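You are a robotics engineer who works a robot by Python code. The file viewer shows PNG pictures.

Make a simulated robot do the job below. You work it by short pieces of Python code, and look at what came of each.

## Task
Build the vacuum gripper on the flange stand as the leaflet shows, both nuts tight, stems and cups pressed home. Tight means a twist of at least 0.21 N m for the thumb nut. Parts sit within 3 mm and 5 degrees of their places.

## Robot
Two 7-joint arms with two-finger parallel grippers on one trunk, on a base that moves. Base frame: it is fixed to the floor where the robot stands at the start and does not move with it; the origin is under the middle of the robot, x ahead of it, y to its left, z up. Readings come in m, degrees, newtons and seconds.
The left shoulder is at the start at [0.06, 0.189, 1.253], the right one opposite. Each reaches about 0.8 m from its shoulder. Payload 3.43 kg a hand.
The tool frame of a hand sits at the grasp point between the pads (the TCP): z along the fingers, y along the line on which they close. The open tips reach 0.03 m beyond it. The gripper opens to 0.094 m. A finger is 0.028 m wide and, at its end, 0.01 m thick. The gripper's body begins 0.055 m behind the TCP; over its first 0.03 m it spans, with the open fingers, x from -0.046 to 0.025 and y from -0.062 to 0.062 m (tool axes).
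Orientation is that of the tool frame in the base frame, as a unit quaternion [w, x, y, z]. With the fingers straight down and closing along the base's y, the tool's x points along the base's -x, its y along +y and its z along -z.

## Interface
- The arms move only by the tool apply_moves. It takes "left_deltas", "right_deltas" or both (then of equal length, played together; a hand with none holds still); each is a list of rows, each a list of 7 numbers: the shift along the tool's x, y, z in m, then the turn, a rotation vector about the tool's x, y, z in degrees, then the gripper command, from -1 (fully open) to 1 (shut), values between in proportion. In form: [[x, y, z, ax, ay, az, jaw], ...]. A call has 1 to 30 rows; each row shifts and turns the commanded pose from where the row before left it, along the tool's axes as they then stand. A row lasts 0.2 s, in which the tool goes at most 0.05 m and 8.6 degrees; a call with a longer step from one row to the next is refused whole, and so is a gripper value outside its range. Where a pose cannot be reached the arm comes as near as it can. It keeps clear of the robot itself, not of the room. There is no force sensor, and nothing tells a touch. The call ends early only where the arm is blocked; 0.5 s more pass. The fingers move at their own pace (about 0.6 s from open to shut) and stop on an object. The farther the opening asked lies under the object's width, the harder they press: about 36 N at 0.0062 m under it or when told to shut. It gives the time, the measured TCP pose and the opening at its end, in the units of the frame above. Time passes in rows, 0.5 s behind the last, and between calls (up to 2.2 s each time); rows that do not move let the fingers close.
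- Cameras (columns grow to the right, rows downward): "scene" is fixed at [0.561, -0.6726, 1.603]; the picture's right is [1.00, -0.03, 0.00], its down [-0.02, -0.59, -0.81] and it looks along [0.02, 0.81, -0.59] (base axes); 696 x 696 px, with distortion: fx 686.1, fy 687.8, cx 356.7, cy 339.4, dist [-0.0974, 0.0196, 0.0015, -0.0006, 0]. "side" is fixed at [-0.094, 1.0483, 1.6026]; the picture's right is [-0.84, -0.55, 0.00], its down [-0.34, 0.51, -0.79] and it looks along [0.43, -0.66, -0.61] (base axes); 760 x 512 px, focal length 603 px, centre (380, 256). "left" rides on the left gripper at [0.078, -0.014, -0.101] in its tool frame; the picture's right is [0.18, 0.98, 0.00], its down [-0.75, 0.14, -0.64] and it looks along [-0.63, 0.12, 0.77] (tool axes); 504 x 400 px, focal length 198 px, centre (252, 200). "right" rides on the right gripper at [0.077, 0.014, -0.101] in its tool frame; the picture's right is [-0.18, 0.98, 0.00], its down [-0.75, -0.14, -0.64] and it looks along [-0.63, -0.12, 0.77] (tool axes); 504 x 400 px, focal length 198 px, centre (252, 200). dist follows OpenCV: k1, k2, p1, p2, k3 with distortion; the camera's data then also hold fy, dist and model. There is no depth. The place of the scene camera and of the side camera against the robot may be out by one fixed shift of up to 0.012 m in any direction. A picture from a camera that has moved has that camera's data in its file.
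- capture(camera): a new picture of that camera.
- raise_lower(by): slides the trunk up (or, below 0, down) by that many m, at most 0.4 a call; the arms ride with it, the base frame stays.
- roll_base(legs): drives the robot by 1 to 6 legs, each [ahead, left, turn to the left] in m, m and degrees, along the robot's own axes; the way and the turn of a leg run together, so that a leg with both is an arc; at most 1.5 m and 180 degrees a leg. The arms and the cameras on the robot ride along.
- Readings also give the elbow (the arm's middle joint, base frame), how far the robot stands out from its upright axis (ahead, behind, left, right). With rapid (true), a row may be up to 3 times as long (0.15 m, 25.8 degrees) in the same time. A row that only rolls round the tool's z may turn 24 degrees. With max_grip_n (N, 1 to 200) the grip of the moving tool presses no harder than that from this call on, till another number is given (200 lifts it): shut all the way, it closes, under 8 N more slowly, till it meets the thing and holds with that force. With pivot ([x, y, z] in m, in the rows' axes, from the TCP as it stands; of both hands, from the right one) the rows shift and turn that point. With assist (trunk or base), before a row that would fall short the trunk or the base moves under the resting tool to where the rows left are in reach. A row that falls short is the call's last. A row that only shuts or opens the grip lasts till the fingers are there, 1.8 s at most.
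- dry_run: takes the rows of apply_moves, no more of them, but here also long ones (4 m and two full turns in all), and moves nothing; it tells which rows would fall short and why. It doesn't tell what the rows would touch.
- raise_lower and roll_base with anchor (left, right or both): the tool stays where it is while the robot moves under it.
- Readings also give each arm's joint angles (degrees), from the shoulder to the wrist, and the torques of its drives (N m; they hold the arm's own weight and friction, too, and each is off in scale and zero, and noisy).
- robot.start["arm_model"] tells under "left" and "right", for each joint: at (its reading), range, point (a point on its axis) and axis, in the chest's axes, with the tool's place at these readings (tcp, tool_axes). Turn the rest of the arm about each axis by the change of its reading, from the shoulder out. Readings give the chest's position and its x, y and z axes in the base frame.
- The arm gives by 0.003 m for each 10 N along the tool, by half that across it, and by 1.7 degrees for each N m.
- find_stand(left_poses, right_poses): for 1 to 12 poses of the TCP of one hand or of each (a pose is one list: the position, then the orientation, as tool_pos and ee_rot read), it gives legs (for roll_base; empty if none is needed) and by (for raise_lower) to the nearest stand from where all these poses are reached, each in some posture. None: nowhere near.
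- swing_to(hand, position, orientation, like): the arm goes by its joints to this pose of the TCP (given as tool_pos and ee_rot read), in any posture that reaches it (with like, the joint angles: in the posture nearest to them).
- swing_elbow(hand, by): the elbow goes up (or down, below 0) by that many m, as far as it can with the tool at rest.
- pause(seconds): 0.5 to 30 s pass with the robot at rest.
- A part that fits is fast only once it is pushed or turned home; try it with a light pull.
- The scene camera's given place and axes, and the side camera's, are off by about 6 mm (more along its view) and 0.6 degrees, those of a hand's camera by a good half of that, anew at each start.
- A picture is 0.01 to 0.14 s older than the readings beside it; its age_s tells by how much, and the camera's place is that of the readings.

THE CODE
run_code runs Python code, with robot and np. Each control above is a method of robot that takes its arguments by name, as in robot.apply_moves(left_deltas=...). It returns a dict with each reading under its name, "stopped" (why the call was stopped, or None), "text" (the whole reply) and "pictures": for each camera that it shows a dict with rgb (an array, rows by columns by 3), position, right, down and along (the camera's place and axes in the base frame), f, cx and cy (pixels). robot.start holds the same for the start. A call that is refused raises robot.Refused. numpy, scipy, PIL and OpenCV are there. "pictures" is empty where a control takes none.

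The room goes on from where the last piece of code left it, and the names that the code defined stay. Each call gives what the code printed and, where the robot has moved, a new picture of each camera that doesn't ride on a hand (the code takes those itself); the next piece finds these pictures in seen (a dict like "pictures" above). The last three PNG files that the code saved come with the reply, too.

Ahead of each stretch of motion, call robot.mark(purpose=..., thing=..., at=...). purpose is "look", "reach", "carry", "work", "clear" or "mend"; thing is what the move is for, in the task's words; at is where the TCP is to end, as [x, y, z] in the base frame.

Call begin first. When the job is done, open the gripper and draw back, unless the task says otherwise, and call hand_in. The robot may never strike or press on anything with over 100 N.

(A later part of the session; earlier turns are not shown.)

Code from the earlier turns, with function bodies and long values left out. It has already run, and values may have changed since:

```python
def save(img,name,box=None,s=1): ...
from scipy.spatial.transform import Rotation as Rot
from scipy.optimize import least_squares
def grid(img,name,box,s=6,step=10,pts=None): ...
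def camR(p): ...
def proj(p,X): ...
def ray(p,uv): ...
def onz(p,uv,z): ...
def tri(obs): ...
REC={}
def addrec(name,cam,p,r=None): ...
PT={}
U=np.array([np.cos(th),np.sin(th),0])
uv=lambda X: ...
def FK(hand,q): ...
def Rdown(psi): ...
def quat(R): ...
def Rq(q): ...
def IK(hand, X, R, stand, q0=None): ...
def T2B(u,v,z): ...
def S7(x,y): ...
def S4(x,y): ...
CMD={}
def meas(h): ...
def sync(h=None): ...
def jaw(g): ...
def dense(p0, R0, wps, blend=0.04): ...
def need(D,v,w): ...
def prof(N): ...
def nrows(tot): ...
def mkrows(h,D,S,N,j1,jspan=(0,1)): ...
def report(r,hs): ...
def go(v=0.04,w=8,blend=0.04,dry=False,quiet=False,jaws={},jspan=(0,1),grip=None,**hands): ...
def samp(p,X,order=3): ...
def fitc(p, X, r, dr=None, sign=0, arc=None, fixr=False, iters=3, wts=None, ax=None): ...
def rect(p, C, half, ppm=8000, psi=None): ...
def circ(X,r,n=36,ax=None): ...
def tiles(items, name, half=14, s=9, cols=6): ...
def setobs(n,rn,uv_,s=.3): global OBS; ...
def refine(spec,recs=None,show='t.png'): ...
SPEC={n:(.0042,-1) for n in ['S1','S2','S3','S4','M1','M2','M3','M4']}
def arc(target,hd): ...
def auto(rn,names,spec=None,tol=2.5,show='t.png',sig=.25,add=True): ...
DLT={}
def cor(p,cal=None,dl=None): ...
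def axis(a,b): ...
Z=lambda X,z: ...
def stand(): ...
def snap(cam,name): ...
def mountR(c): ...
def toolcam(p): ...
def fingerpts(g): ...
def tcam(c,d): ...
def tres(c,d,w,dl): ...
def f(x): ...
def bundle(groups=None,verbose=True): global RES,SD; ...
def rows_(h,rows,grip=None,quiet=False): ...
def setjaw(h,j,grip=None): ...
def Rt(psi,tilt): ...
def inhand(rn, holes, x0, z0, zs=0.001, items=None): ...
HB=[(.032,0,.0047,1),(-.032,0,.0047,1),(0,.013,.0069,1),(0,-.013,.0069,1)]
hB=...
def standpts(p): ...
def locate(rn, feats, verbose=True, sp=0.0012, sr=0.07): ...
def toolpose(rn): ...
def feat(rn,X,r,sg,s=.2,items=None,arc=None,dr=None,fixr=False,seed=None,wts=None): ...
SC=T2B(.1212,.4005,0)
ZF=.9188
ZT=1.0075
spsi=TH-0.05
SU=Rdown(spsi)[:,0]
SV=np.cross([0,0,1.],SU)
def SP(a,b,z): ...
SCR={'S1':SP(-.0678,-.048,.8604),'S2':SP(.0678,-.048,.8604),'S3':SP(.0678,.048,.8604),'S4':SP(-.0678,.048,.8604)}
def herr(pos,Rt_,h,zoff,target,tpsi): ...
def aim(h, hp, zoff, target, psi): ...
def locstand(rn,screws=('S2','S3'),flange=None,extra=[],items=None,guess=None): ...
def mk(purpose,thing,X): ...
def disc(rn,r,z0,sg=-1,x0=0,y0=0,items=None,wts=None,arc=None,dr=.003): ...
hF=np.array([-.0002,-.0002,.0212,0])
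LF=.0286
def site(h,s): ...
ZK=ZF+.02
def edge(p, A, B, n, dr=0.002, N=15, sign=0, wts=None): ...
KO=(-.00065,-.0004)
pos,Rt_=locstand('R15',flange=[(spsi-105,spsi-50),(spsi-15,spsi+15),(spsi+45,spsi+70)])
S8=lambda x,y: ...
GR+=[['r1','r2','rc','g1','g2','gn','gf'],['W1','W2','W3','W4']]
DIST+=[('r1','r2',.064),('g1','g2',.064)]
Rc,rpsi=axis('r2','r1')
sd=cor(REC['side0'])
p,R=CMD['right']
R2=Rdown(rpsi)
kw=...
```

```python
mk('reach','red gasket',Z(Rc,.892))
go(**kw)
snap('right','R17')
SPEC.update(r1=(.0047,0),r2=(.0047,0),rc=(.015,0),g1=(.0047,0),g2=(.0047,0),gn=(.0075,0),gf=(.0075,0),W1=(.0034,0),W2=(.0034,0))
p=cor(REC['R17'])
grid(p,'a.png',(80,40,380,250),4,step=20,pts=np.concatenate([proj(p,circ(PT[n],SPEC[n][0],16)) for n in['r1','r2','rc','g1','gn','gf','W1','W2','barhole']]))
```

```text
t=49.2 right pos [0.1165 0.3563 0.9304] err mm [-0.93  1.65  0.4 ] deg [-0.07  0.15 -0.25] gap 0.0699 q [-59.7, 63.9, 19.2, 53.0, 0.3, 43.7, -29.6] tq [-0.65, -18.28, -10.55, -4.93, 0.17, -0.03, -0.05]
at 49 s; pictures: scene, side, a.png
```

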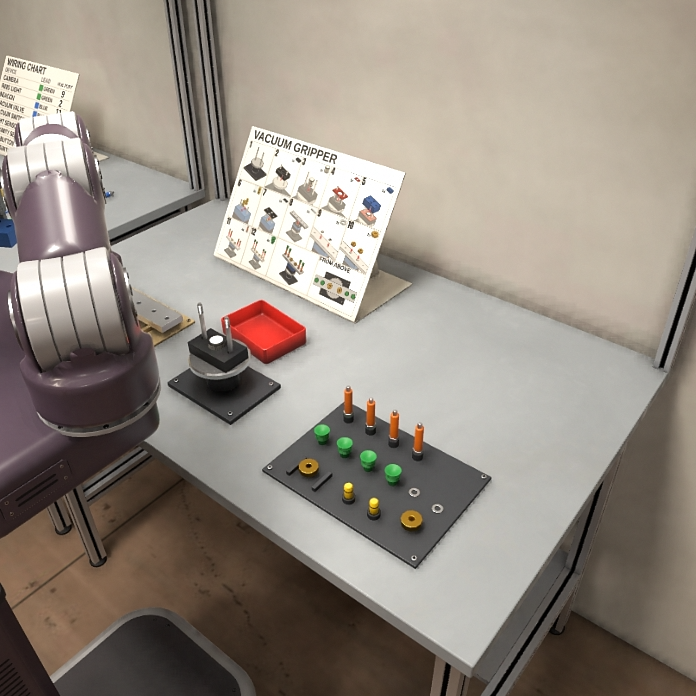

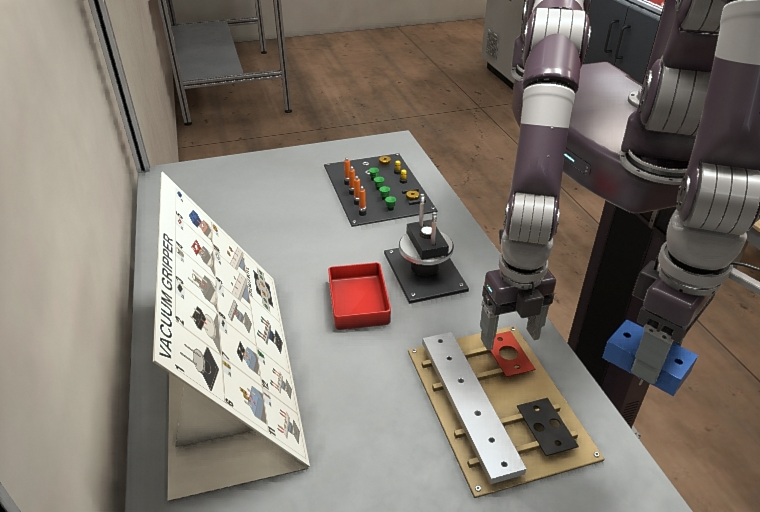

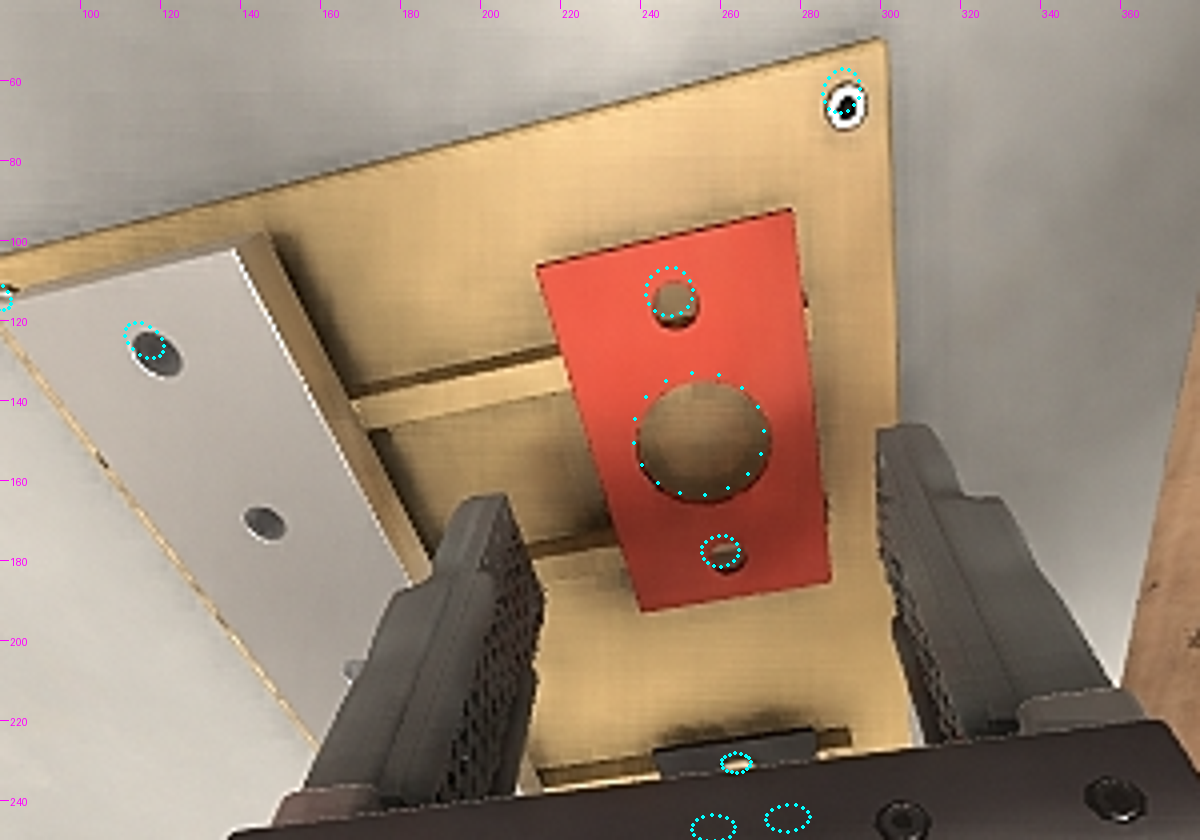

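```python
def inhand(rn,holes,x0,z0,zs=.001,items=None,y0=0,wts=None,yaw0=0,quiet=False):
    p=toolcam(REC[rn]); Hs=np.array([[h[0],h[1],0] for h in holes]); x=np.array([x0,y0,z0,yaw0])
    for k in range(2):
        px=[];it=[]
        for h,X0 in zip(holes,x[:3]+Rot.from_euler('z',x[3]).apply(Hs)):
            r,sg=h[2:4]; arc=h[4] if len(h)>4 else None
            X,rr,e=fitc(p,X0,r,dr=min(.7*r,.004) if k==0 else .0015,sign=sg,wts=wts,arc=arc,fixr=k==0);X,rr,e=fitc(p,X,r,sign=sg,wts=wts,arc=arc,dr=.0013); px.append(proj(p,X))
            it.append((p,px[-1],proj(p,circ(X,rr,20)),f'{rn} r{rr*1000:.2f} e{e:.2f}'))
        f=lambda x:np.r_[(proj(p,x[:3]+Rot.from_euler('z',x[3]).apply(Hs))-px).ravel()/.15,(x[2]-z0)/zs]
        s=least_squares(f,x,x_scale=.001,loss='soft_l1',f_scale=2); x=s.x
    if items is not None: items+=it
    if not quiet: print(rn,'in hand mm',np.round(s.x[:3]*1000,2),'yaw',round(np.degrees(s.x[3]),2),'res px',np.round(s.fun[:-1]*.15,2))
    return s.x
HR=[(.032,0,.0047,1),(-.032,0,.0047,1),(0,0,.015,1)];WR=(2,-1,0)
it=[];g=inhand('R17',HR,-.002,.0637,items=it,y0=.001,wts=WR,zs=.002)
tiles(it,'t.png',half=22,s=7)
def rel(h,g,want):
    # new tool pose so that the thing now at g (tool frame, with yaw) comes to lie at want
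    p,R=CMD[h]; X=p+R@g[:3]; ax=R@Rot.from_euler('z',g[3]).apply([1,0,0]); R2=Rdown(np.degrees(np.arctan2(ax[1],ax[0])))
    return X-R2@np.array(want),R2
t=toolcam(REC['R17']);Rz=Rot.from_euler('z',g[3]).apply
print(np.array([edge(t,g[:3]+Rz([.04,s*.026,0]),g[:3]+Rz([-.04,s*.026,0]),[0,s,0],wts=WR,sign=-1) for s in(1,-1)]+[edge(t,g[:3]+Rz([s*.045,-.02,0]),g[:3]+Rz([s*.045,.02,0]),[s,0,0],wts=WR,sign=-1) for s in(1,-1)])*1000)
```

```text
R17 in hand mm [-0.41  1.92 62.98] yaw -0.91 res px [-0.07 -0.09 -0.09 -0.19  0.18  0.37]
[[-0.95    0.8181]
 [-0.7     0.5174]
 [-0.7     0.1013]
 [ 0.85    0.93  ]]
at 49 s; pictures: t.png
```

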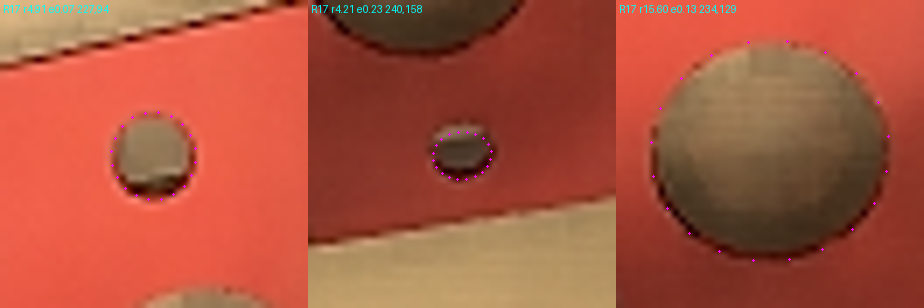

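```python
def chroma(rn,kind):
    p=dict(REC[rn]); im=REC[rn]['rgb'].astype(float)+4
    v={'red':(im[...,0]-im[...,1])/(im[...,0]+im[...,1]),'wood':(im[...,0]-im[...,2])/(im[...,0]+im[...,2]),'green':(im[...,1]-im[...,0])/(im[...,0]+im[...,1])}[kind]
    p['rgb']=np.repeat(np.clip(v*400+30,0,255)[...,None],3,2).astype(np.uint8); REC[rn+kind]=p; return rn+kind
it=[];g=inhand(chroma('R17','red'),HR,-.001,.0637,items=it,y0=.0015,zs=.002)
tiles(it,'t.png',half=22,s=7)
pos,R=rel('right',g,[0,0,.0258]);print(pos)
go(right=[(pos+[0,0,.015],R),(pos,R)],v=.012,jaws={'right':jaw(.064)},blend=.008)
snap('right','R18');g=inhand(chroma('R18','red'),HR,0,.0258,items=it,zs=.002)
save(REC['R18'],'a.png',(150,70,360,260),5)
```

```text
R17red in hand mm [-1.2   1.77 66.18] yaw -0.95 res px [-0.05 -0.01 -0.05  0.05  0.11 -0.03]
[0.1154 0.3541 0.8896]
t=51.1 right pos [0.112  0.3573 0.889 ] err mm [-3.37  3.23 -0.62] deg [-0.11  0.04 -0.11] gap 0.0652 q [-60.0, 71.3, 18.1, 48.1, 0.1, 42.4, -30.2] tq [-0.85, -18.46, -10.3, -4.86, 0.14, -0.04, -0.03]
R18red in hand mm [ 0.04  0.18 24.29] yaw 0.08 res px [ 0.01  0.07  0.01  0.08 -0.02 -0.18]
at 51 s; pictures: scene, side, t.png, a.png
```

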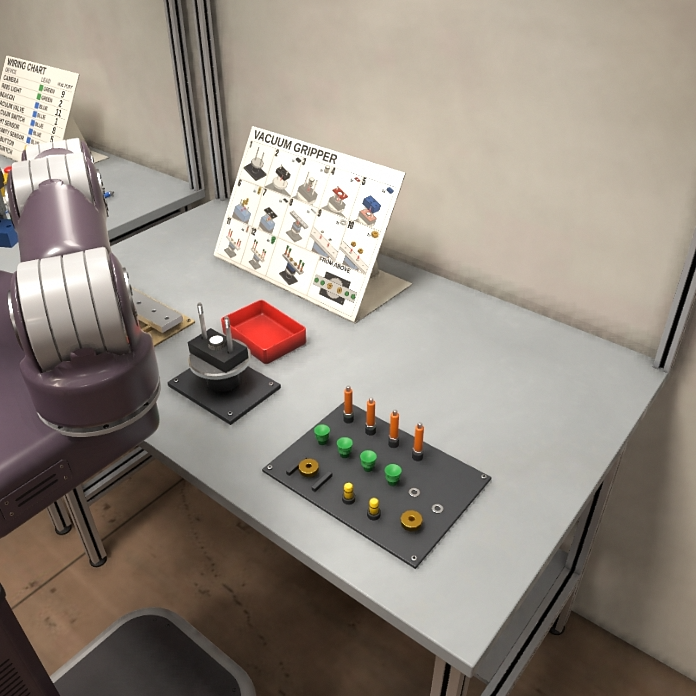

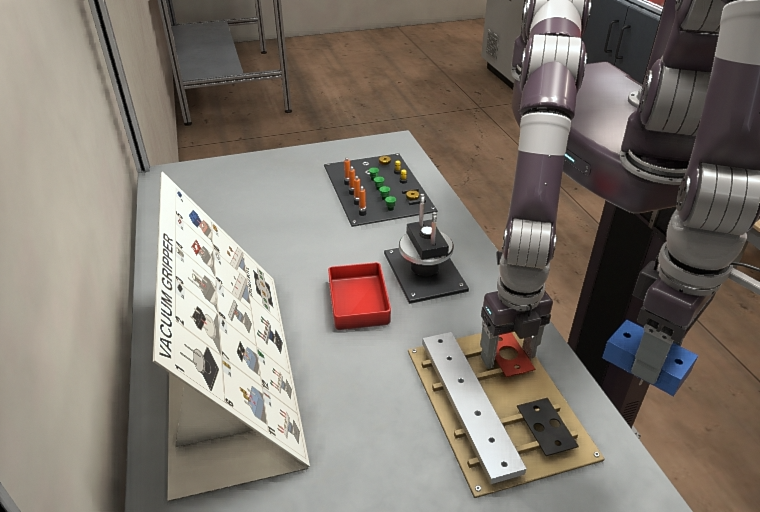

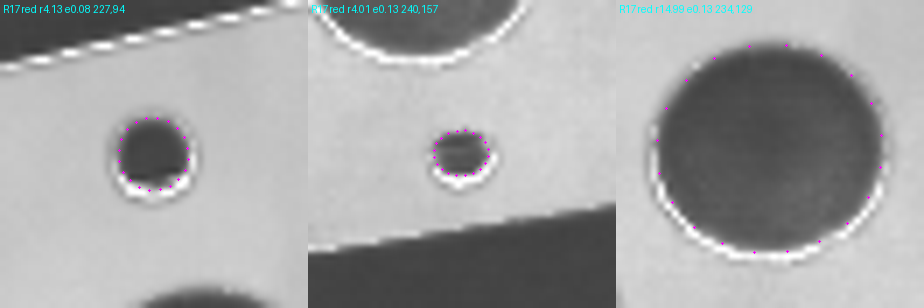

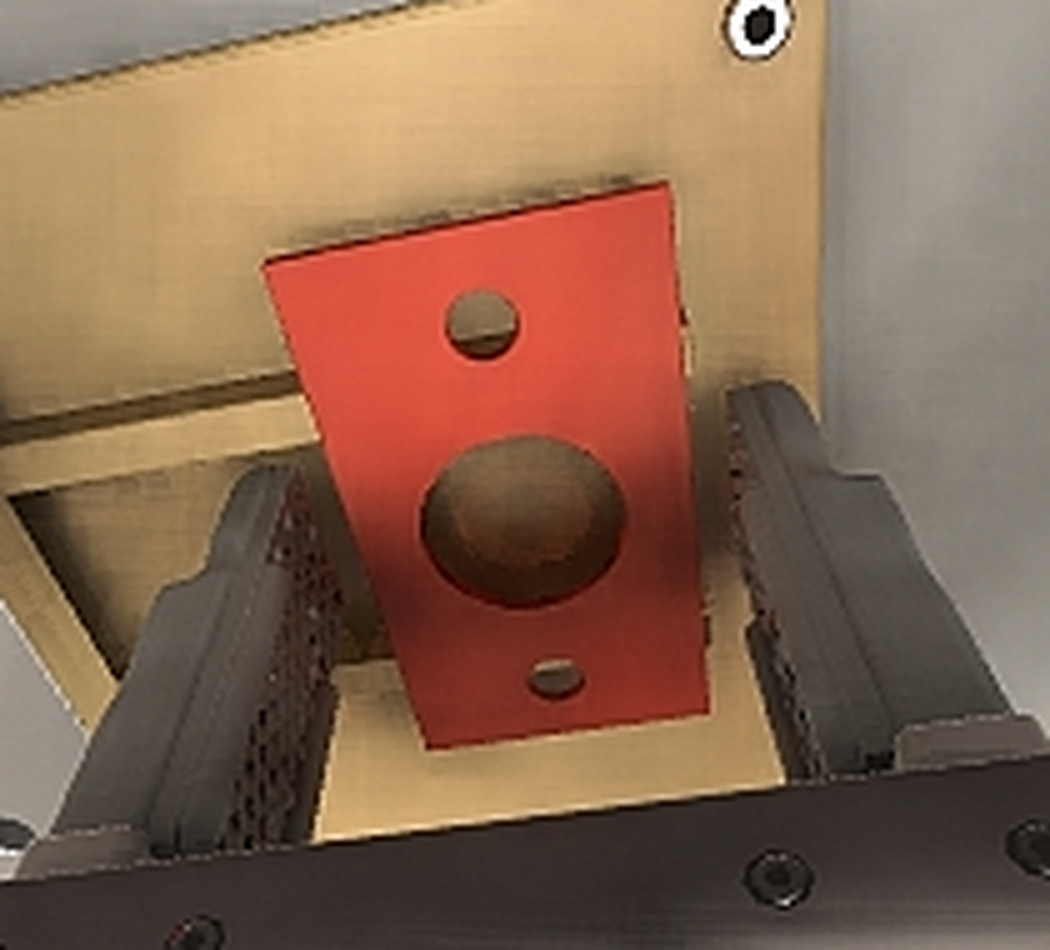

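```python
rows_('right',[[0,0,-.001,0,0,0,jaw(.058)],[0,0,0,0,0,0,1]],grip=12)
snap('right','R19');g=inhand(chroma('R19','red'),HR,0,.0253,zs=.002)
p,R=CMD['right'];tgt=aim('right',g,.001,SP(0,0,ZT+.005),spsi)
mk('carry','red gasket',Z(tgt[0],.97))
go(right=[(Z(p,.96),R),(Z(p,1.06)+U*.1,tgt[1]),(Z(tgt[0],1.06),tgt[1]),tgt],blend=.03,v=.035)
snap('right','R20')
it=[];hR=inhand(chroma('R20','red'),HR,0,g[2],zs=.002,items=it)
pos,Rt_=locstand('R20',flange=[(spsi-60,spsi+55)],items=it)
e,dy=herr(pos,Rt_,g,.001,SP(0,0,ZT),spsi)
p=cor(REC['R20'])
grid(p,'a.png',(160,10,340,230),5,pts=standpts(p),step=20)
```

```text
t=52.8 right pos [0.1143 0.3561 0.8902] err mm [-1.07  2.03 -0.42] deg [ 0.36 -0.01 -0.11] gap 0.0514 q [-60.2, 70.5, 18.5, 48.8, -0.2, 41.6, -29.8] tq [-0.32, -17.71, -10.02, -4.71, 0.13, 0.06, -0.09]
R19red in hand mm [-0.08 -0.26 25.15] yaw -0.05 res px [-0.07 -0.02 -0.1  -0.04  0.2   0.06]
t=55.8 right pos [0.347  0.2317 1.037 ] err mm [-1.14 -0.03 -1.65] deg [0.15 0.07 0.34] gap 0.0514 q [-31.5, 19.8, 35.6, 96.1, 0.5, 28.3, -59.0] tq [-1.09, -12.33, -8.99, -3.83, 0.08, -0.08, 0.0]
R20red in hand mm [-0.71 -0.29 26.23] yaw 0.36 res px [-0.04 -0.1  -0.05 -0.14  0.09  0.33]
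R20 res px [ 0.05 -0.03 -0.05 -0.03 -0.08  0.04] d [-1.51 -1.19 -2.42] [ 0.03 -0.02 -0.  ] sd [0.35 0.44 0.59]
true-cmd uvz mm [ 0.58  0.32 -0.75]
part off: u,v,z mm [0.5  0.33 4.26] yaw 0.08 tilt (u,v) deg [-0.17  0.02]
at 56 s; pictures: scene, side, a.png
```

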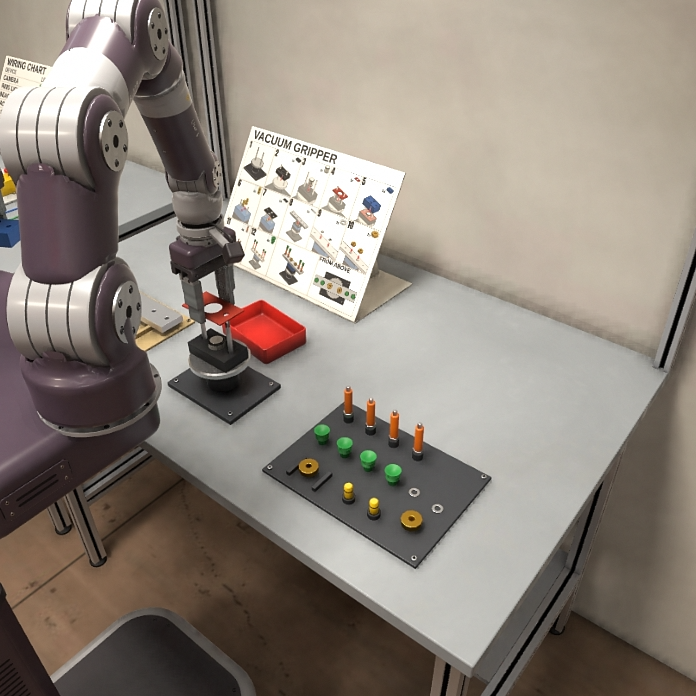

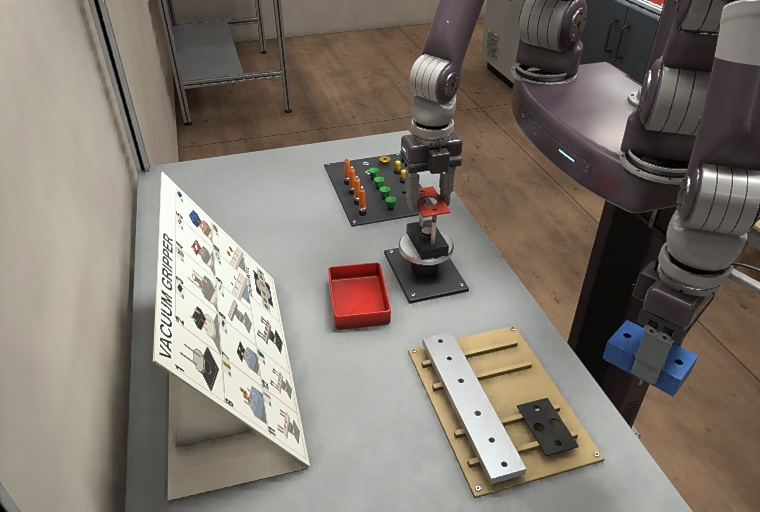

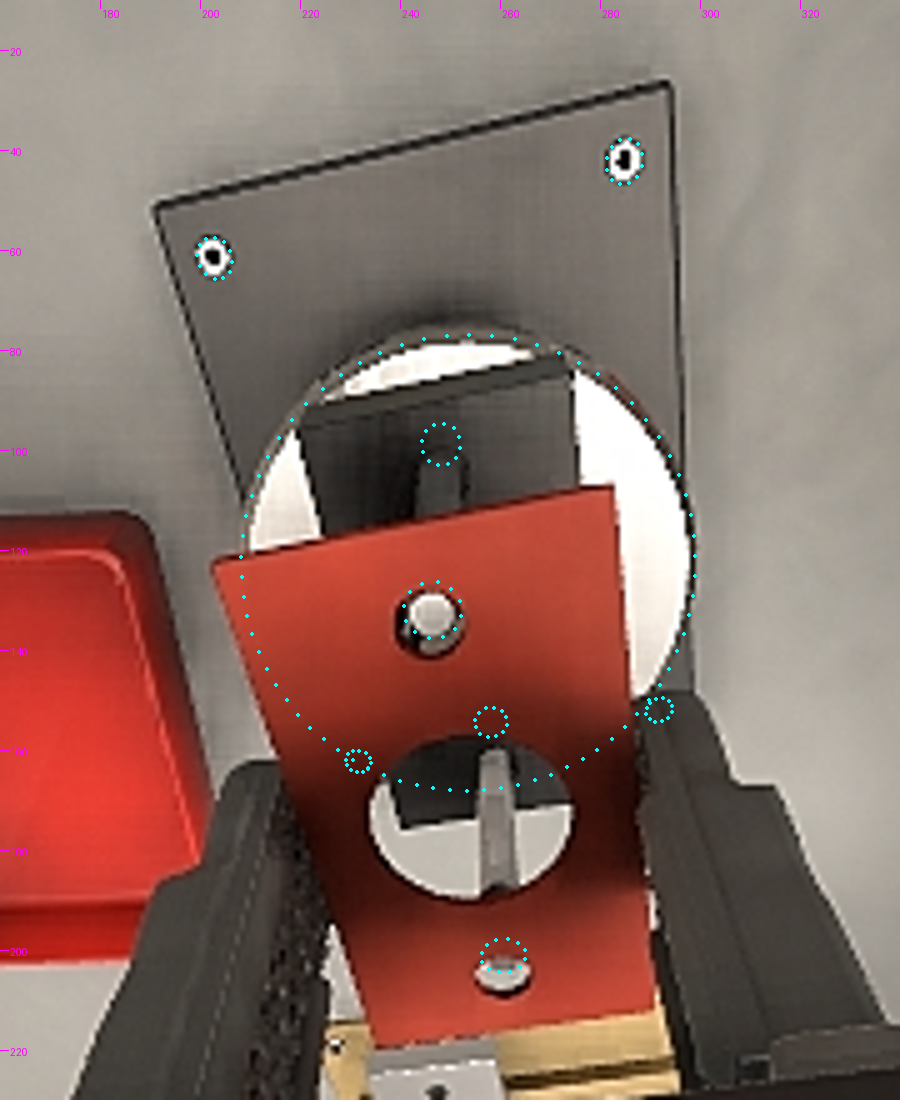

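```python
pos,Rt_=locstand('R20',flange=[(spsi-60,spsi+55)],extra=[((SP(.032,0,ZT),.003,-1),dict(dr=.001,s=.2,arc=[(spsi+60,spsi+300)]))])
e,dy=herr(pos,Rt_,g,.001,SP(0,0,ZT),spsi)
CMD['right']=(pos,Rt_)
go(right=[aim('right',g,.001,SP(0,0,ZT+.002),spsi),aim('right',g,.001,SP(0,0,ZT-.005),spsi)],v=.003,blend=.001)
snap('right','R21')
g2=inhand(chroma('R21','red'),[(.032,0,.0047,1,[(-70,70)]),(0,0,.015,1)],0,g[2],zs=.0003)
t=toolcam(REC['R21red']);e1=edge(t,g[:3]+[.045,-.02,0],g[:3]+[.045,.02,0],[1,0,0],sign=-1);e0=edge(toolcam(REC['R20red']),g[:3]+[.045,-.02,0],g[:3]+[.045,.02,0],[1,0,0],sign=-1);print(e0,e1)
save(REC['R21'],'a.png',(170,70,340,240),6)
if abs(e1[0]-e0[0])<.0004:
    go(right=[aim('right',g,.001,SP(0,0,ZK+.0052),spsi)],v=.012)
    snap('right','R22');save(REC['R22'],'b.png',(170,70,340,240),6)
    pos,Rt_=locstand('R22',flange=[(spsi-105,spsi-50),(spsi-15,spsi+15),(spsi+45,spsi+70)]);e,dy=herr(pos,Rt_,g,.001,SP(0,0,ZK),spsi)
```

```text
R20 res px [ 0.09 -0.   -0.16  0.03 -0.13  0.24  0.06 -0.13] d [-1.36 -1.71 -2.13] [-0.01 -0.04 -0.02] sd [0.22 0.25 0.57]
true-cmd uvz mm [ 0.69  0.19 -1.24]
part off: u,v,z mm [0.6  0.22 3.76] yaw 0.08 tilt (u,v) deg [-0.2   0.05]
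t=56.9 right pos [0.3453 0.2325 1.0292] err mm [-2.84  0.77  0.55] deg [-0.03  0.25 -0.28] gap 0.0514 q [-31.7, 21.0, 36.0, 95.4, 0.4, 27.5, -58.2] tq [-0.99, -12.07, -9.19, -4.11, 0.14, -0.07, -0.02]
R21red in hand mm [-0.43 -0.32 25.49] yaw 0.39 res px [-0.04 -0.27  0.04  0.63]
(0.0002999999999999999, 0.00031404175235503665) (0.0005, 0.00031180478223116184)
t=58.7 right pos [0.345 0.232 0.972] err mm [-3.14  0.27  1.85] deg [-0.14  0.29 -0.28] gap 0.0515 q [-31.6, 29.2, 39.0, 91.1, 0.7, 20.7, -58.6] tq [-0.36, -10.56, -7.85, -3.34, 0.17, -0.27, -0.07]
R22 res px [ 0.1   0.04 -0.1  -0.03 -0.03 -0.02] d [-0.62 -0.08 -2.31] [ 0.01 -0.02  0.01] sd [0.27 0.3  0.38]
true-cmd uvz mm [ 0.02 -0.11  2.31]
part off: u,v,z mm [-0.01 -0.18  7.51] yaw -0.32 tilt (u,v) deg [-0.06 -0.16]
at 59 s; pictures: scene, side, a.png, b.png
```

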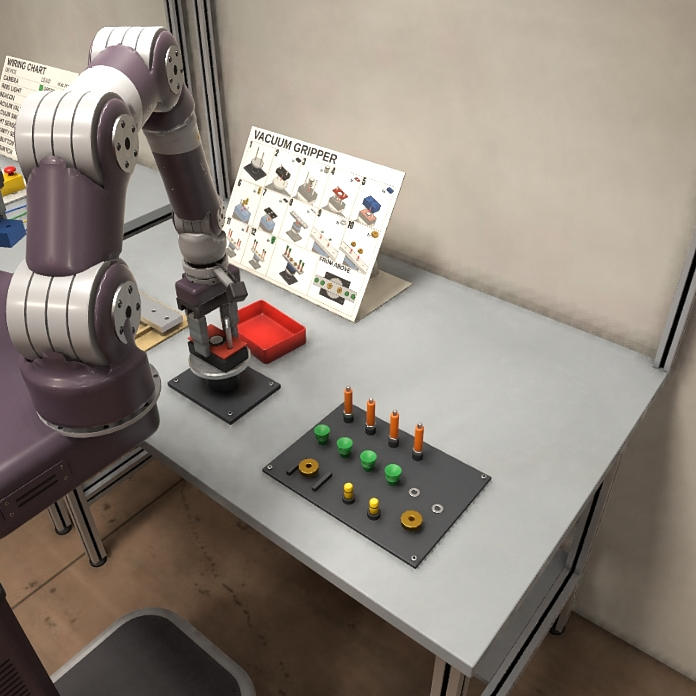

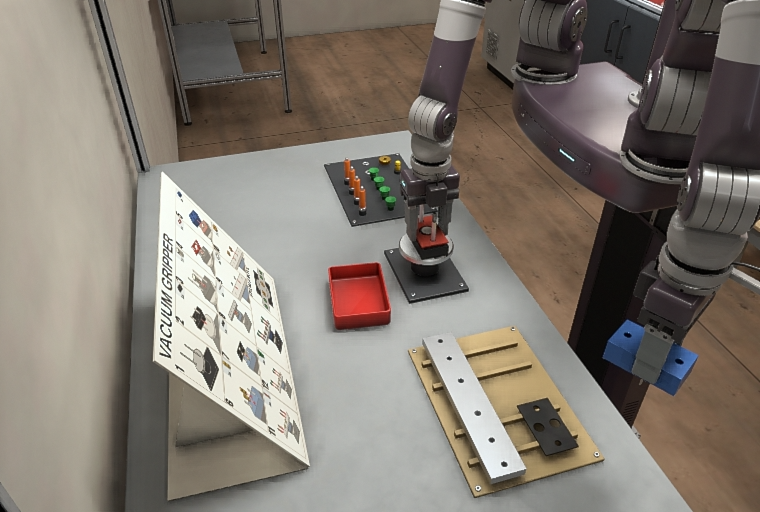

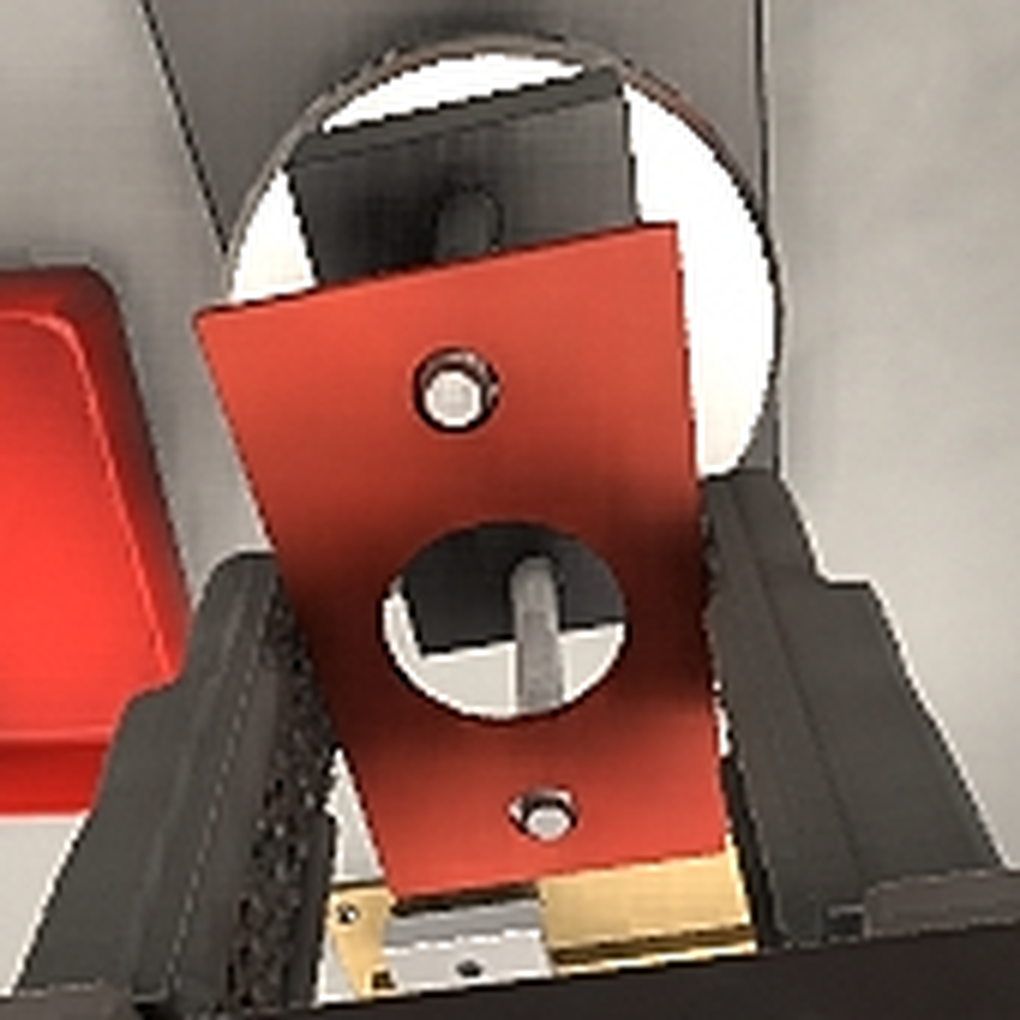

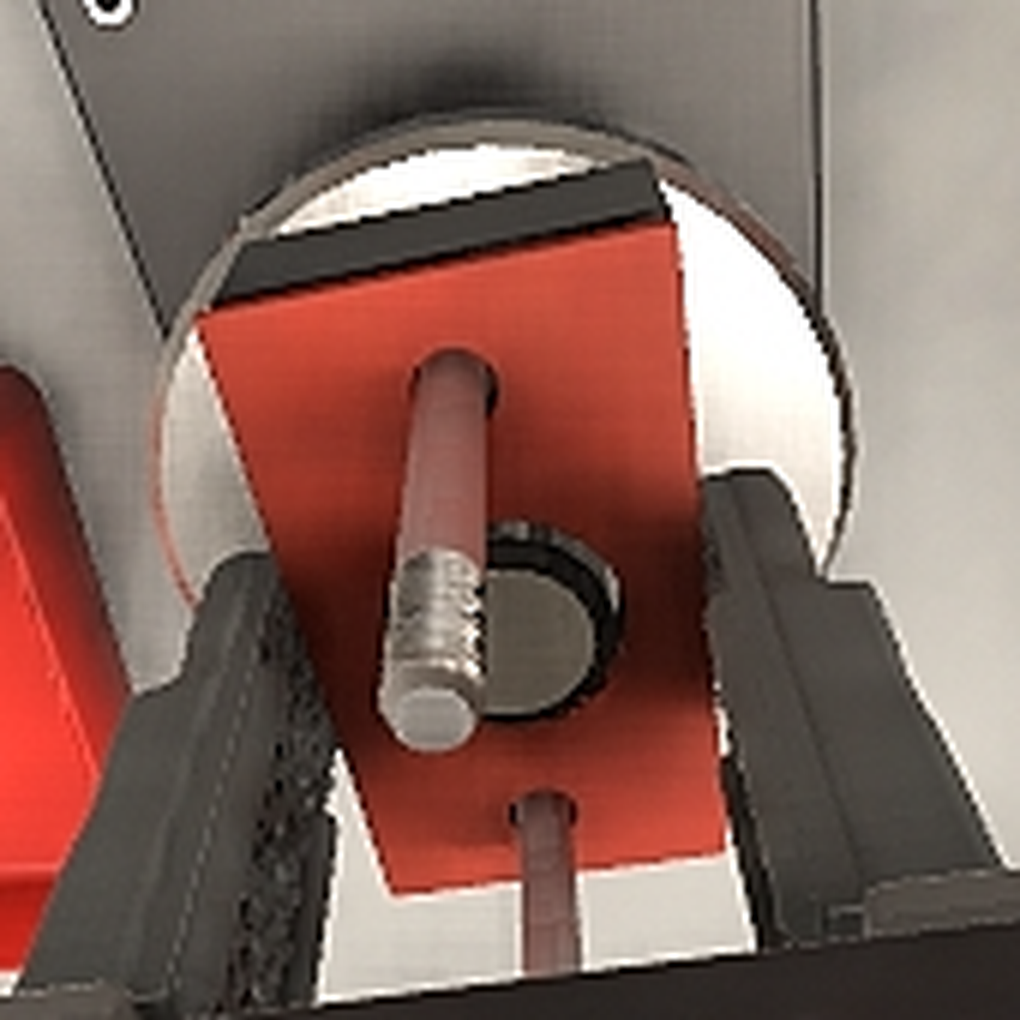

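```python
CMD['right']=(pos,CMD['right'][1])
mk('clear','red gasket',Z(pos,1.07))
rows_('right',[[0,0,.0025,0,0,0,1],[0,0,0,0,0,0,1],[0,0,0,0,0,0,jaw(.068)],[0,0,0,0,0,0,jaw(.068)]])
snap('right','R23');save(REC['R23'],'b.png',(170,70,340,240),6)
pos,Rt_=locstand('R23',flange=[(spsi-105,spsi-50),(spsi-15,spsi+15),(spsi+45,spsi+70)])
p=cor(REC[chroma('R23','red')])
ZG=ZK+.0015
print(np.array([edge(p,SP(.04,s*.026,ZG),SP(-.04,s*.026,ZG),s*SV,sign=-1) for s in(1,-1)]+[edge(p,SP(s*.045,-.02,ZG),SP(s*.045,.02,ZG),s*SU,sign=-1) for s in(1,-1)])*1000)
X,rr,e=fitc(cor(REC['R23']),SP(0,0,.9496),.011,dr=.002,sign=-1,arc=[(spsi+150,spsi+360)],fixr=True);print('filter',uv(X-SC),rr,e)
```

```text
t=59.9 right pos [0.3458 0.2319 0.9677] err mm [-2.29  0.26 -2.26] deg [ 0.39 -0.26 -0.39] gap 0.0686 q [-31.9, 29.5, 39.4, 91.1, -0.5, 19.6, -57.1] tq [-0.99, -12.6, -8.99, -3.64, 0.09, 0.03, -0.02]
R23 res px [ 0.04 -0.03 -0.06  0.01 -0.02 -0.02] d [-1.97 -1.2  -2.67] [ 0.02 -0.02 -0.01] sd [0.27 0.29 0.37]
true-cmd uvz mm [ 0.07 -0.1  -1.86]
[[ 0.35    0.2513]
 [ 0.35    0.1778]
 [-0.05    0.1396]
 [ 1.65    0.453 ]]
filter [-0.0017 -0.0005  0.9496] 0.011 0.09591101886749671
at 60 s; pictures: scene, side, b.png
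```

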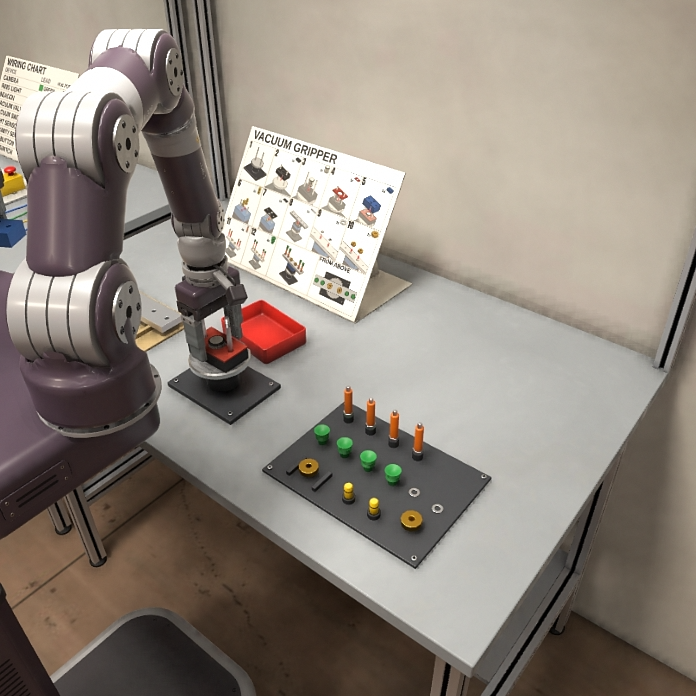

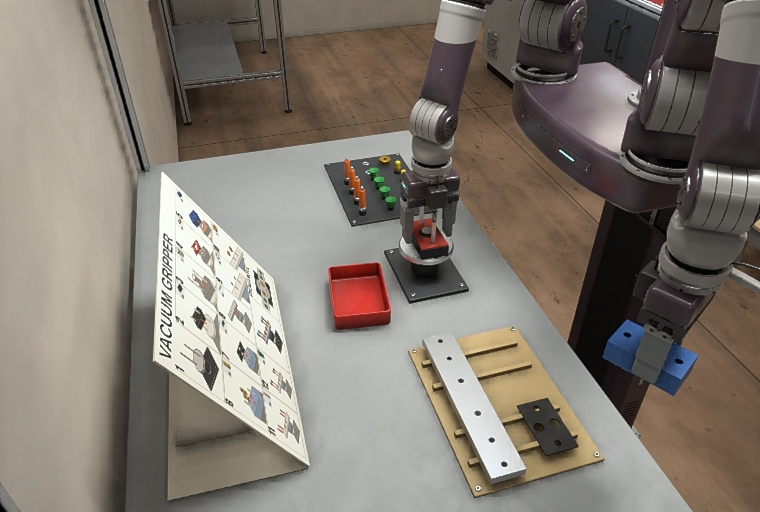

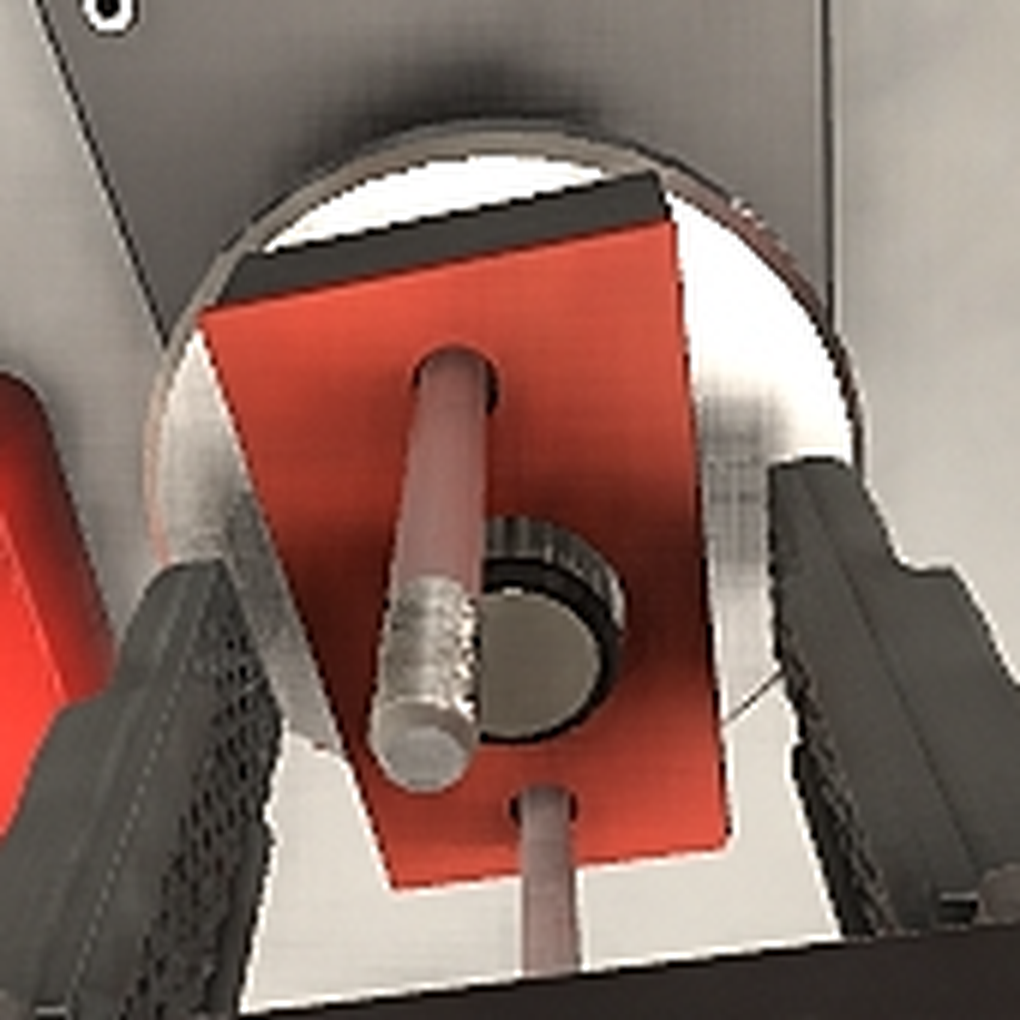

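```python
CMD['right']=(pos,CMD['right'][1]);TIP=.0316
ZK=ZF+.022;ZG=ZK+.0015;ZB=ZG+.030
for rn,pp in [('R11',dict(vb=(225+1032/7,85+608/7),va=(225+972/7,85+836/7),st4=(225+150/7,85+1010/7)))]:
    for n,c in pp.items(): setobs(n,rn,c,.4)
bundle(verbose=False);print(uv(PT['va']),uv(PT['vb']),uv(PT['st4']))
p,R=CMD['right']
go(right=[(Z(p,1.07),R)],v=.035,quiet=True)
site('right','mat');R=Rdown(spsi);Va=PT['va'].copy()
tgt=aim('left',hB,.03,SP(0,0,ZT+.007),spsi+180)
mk('carry','blue manifold block',Z(tgt[0],ZG+.0445))
kw=dict(right=[(Z(Va,1.05)-U*.08,R),(Z(Va,.99),R),(Z(Va,.945),R)],left=[(Z(tgt[0],1.08)-U*.05,tgt[1]),(Z(tgt[0],1.075),tgt[1]),tgt],jaws={'right':jaw(.034)},blend=.03)
go(dry=True,**kw);go(**kw)
snap('left','L10');snap('right','R24')
p=cor(REC['L10'])
grid(p,'a.png',(160,10,340,250),5,pts=standpts(p),step=20);save(REC['R24'],'b.png',s=2)
```

```text
[0.4499 0.3355 0.8807] [0.4942 0.3354 0.8807] [0.4795 0.4646 0.922 ]
15 every row is in reach
t=65.3 right pos [ 0.5584 -0.0281  0.9448] err mm [-2.16 -0.93 -0.2 ] deg [ 0.22 -0.08 -0.23] gap 0.0345 q [29.1, 21.7, 49.9, 103.4, 2.8, 4.7, -121.6] tq [-1.21, -10.99, -7.37, -1.92, 0.21, -0.08, 0.0]
t=65.3 left pos [0.341  0.2373 1.0572] err mm [ 0.42 -0.59 -1.87] deg [-0.07  0.15 -0.06] gap 0.0517 q [-29.4, 20.3, 27.2, 103.6, 0.0, 29.0, -60.8] tq [-0.88, -11.02, -10.17, -2.87, -0.09, 0.11, 0.03]
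at 65 s; pictures: scene, side, a.png, b.png
```

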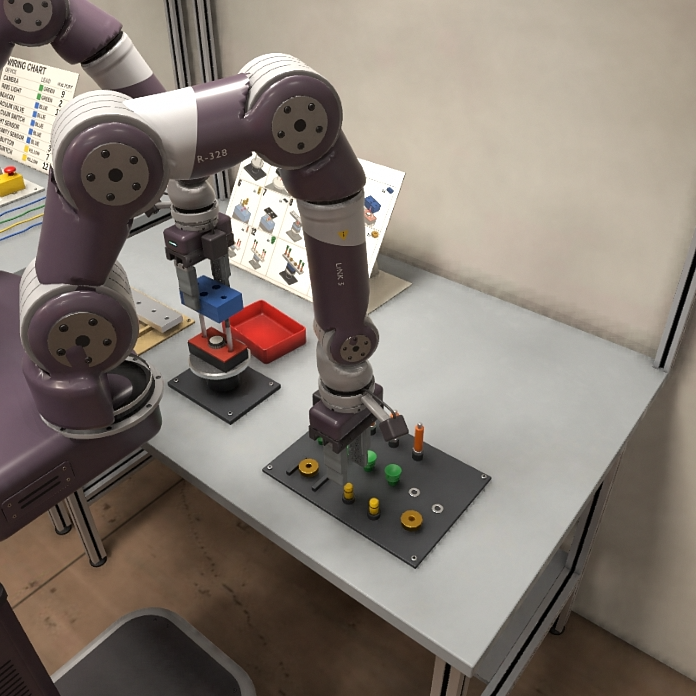

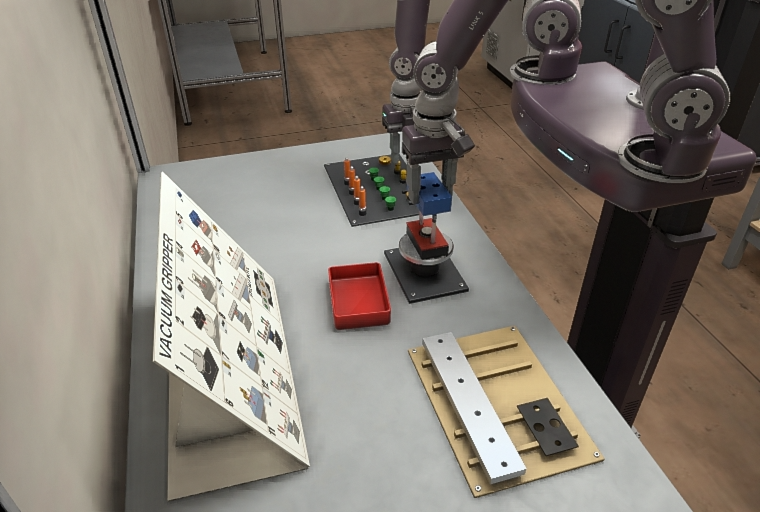

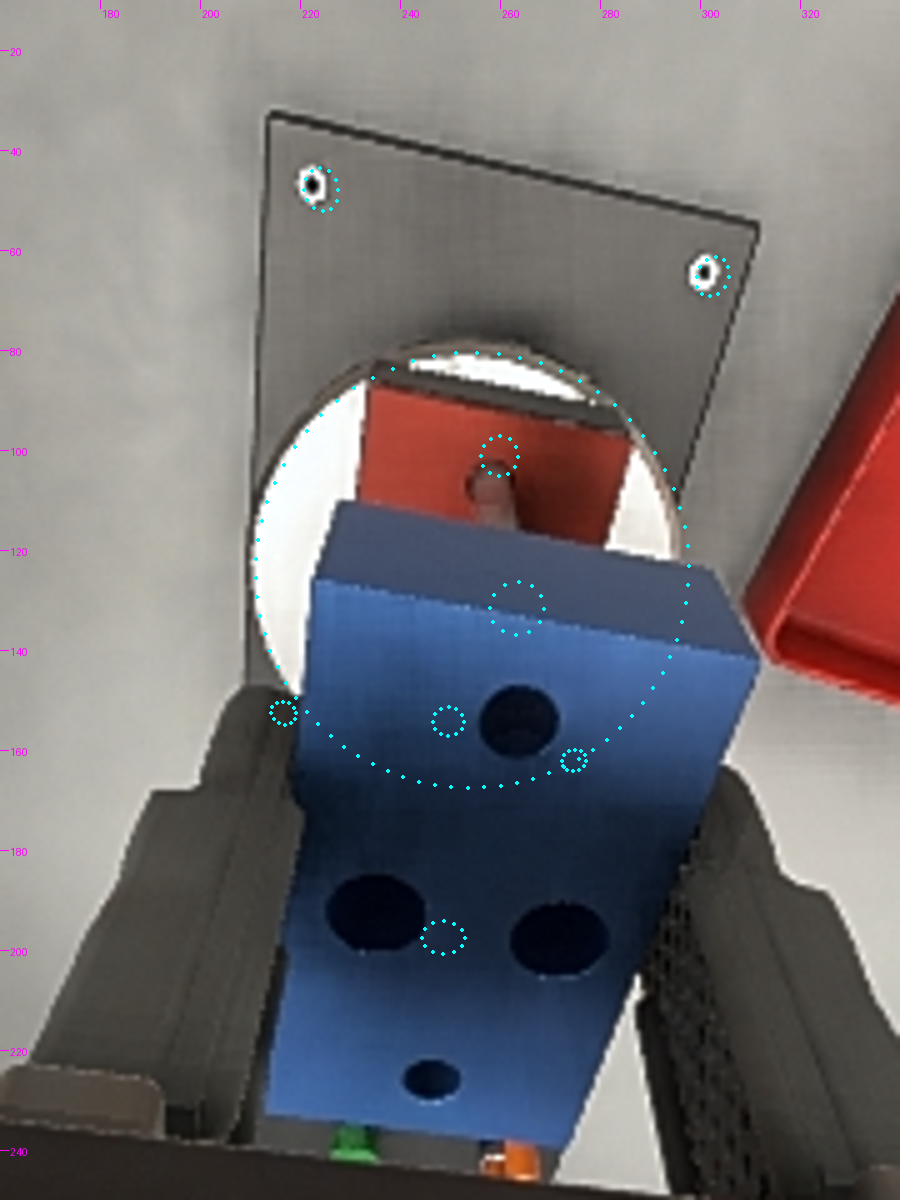

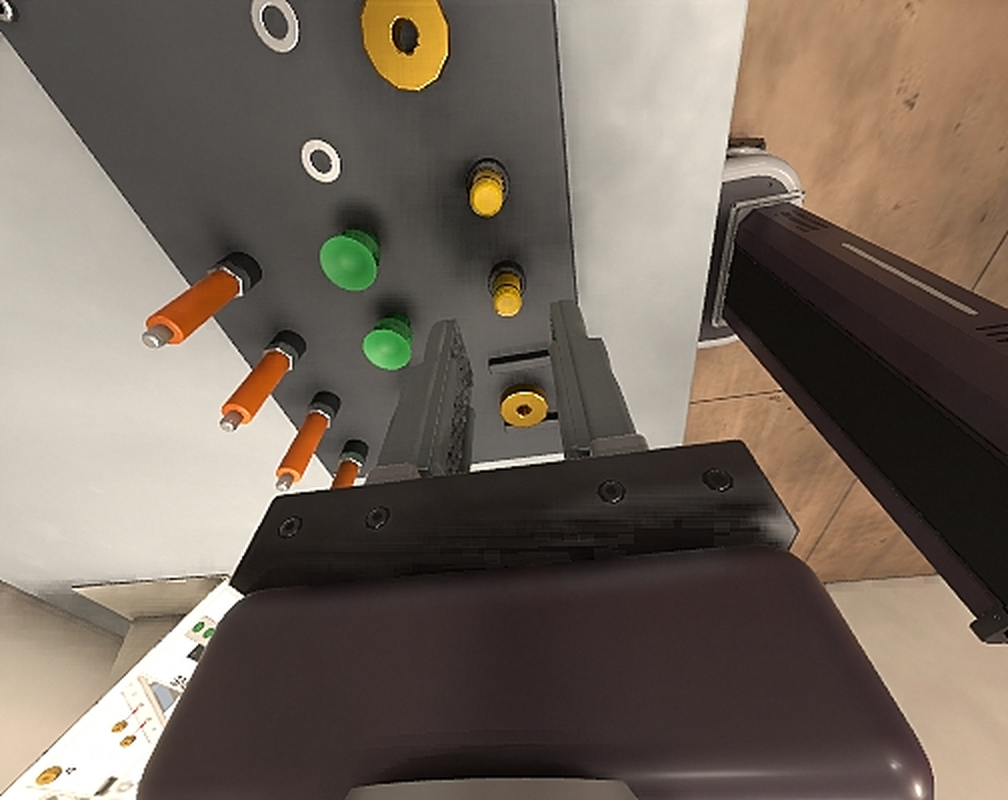

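```python
FL=[(spsi+180-75,spsi+180-35),(spsi+180-10,spsi+180+10),(spsi+180+45,spsi+180+110)]
it=[]
DLT['L10']=np.zeros(6)
fs=[feat('L10',SCR['S1'],.0034,-1,seed=(222.4,47)),feat('L10',SCR['S4'],.0034,-1,seed=(301,64.3))];g0=locate('L10',fs)
pos,Rt_=locstand('L10',screws=('S1','S4'),flange=FL,items=it,guess=g0)
hB2=inhand('L10',HB,-.0096,.0145)
e,dy=herr(pos,Rt_,hB,.03,SP(0,0,ZT),spsi)
t=toolcam(REC['L10']);H0=hB[:3]
print(np.array([edge(t,H0+[.045,-.02,0],H0+[.045,.02,0],[1,0,0]),edge(t,H0+[.045,-.02,.03],H0+[.045,.02,.03],[1,0,0])])*1000)
CMD['left']=(pos,Rt_)
go(left=[aim('left',hB,.03,SP(0,0,ZT+.002),spsi+180)],v=.004)
snap('left','L11')
pos,Rt_=locstand('L11',screws=('S1','S4'),flange=FL,items=it)
e,dy=herr(pos,Rt_,hB,.03,SP(0,0,ZT),spsi)
p=cor(REC['L11'])
grid(p,'a.png',(195,20,325,170),7,pts=np.r_[standpts(p),proj(p,circ(SP(-.032,0,ZG),.004,12))],step=20)
```

```text
L10 res px [ 0.01 -0.02  0.05  0.04] d [2.28 0.84 0.19] [-0.01  0.02  0.02] sd [0.4  0.57 0.67]
L10 res px [ 0.02 -0.    0.08  0.05 -0.07 -0.04] d [2.23 0.76 0.26] [-0.01  0.02  0.03] sd [0.37 0.45 0.58]
true-cmd uvz mm [ 0.58  1.18 -0.24]
L10 in hand mm [-9.78  0.31 14.72] yaw 0.01 res px [-0.02 -0.02 -0.02  0.09 -0.05 -0.    0.1  -0.05]
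part off: u,v,z mm [0.51 1.06 6.75] yaw -0.08 tilt (u,v) deg [-0.09 -0.13]
[[-0.35    0.1412]
 [-0.2     0.1287]]
t=66.4 left pos [0.3401 0.2379 1.0532] err mm [-0.48  0.01 -0.87] deg [-0.07  0.15 -0.06] gap 0.0517 q [-29.5, 20.6, 27.6, 103.7, 0.0, 28.1, -60.7] tq [-0.44, -11.42, -9.76, -2.79, 0.03, 0.02, -0.02]
L11 res px [ 0.01 -0.03  0.02  0.05 -0.01 -0.03] d [ 0.93 -0.25 -0.18] [0.   0.01 0.02] sd [0.36 0.43 0.56]
true-cmd uvz mm [ 0.24 -0.56  0.22]
part off: u,v,z mm [ 0.19 -0.61  2.2 ] yaw -0.18 tilt (u,v) deg [-0.06 -0.03]
at 66 s; pictures: scene, side, a.png
```

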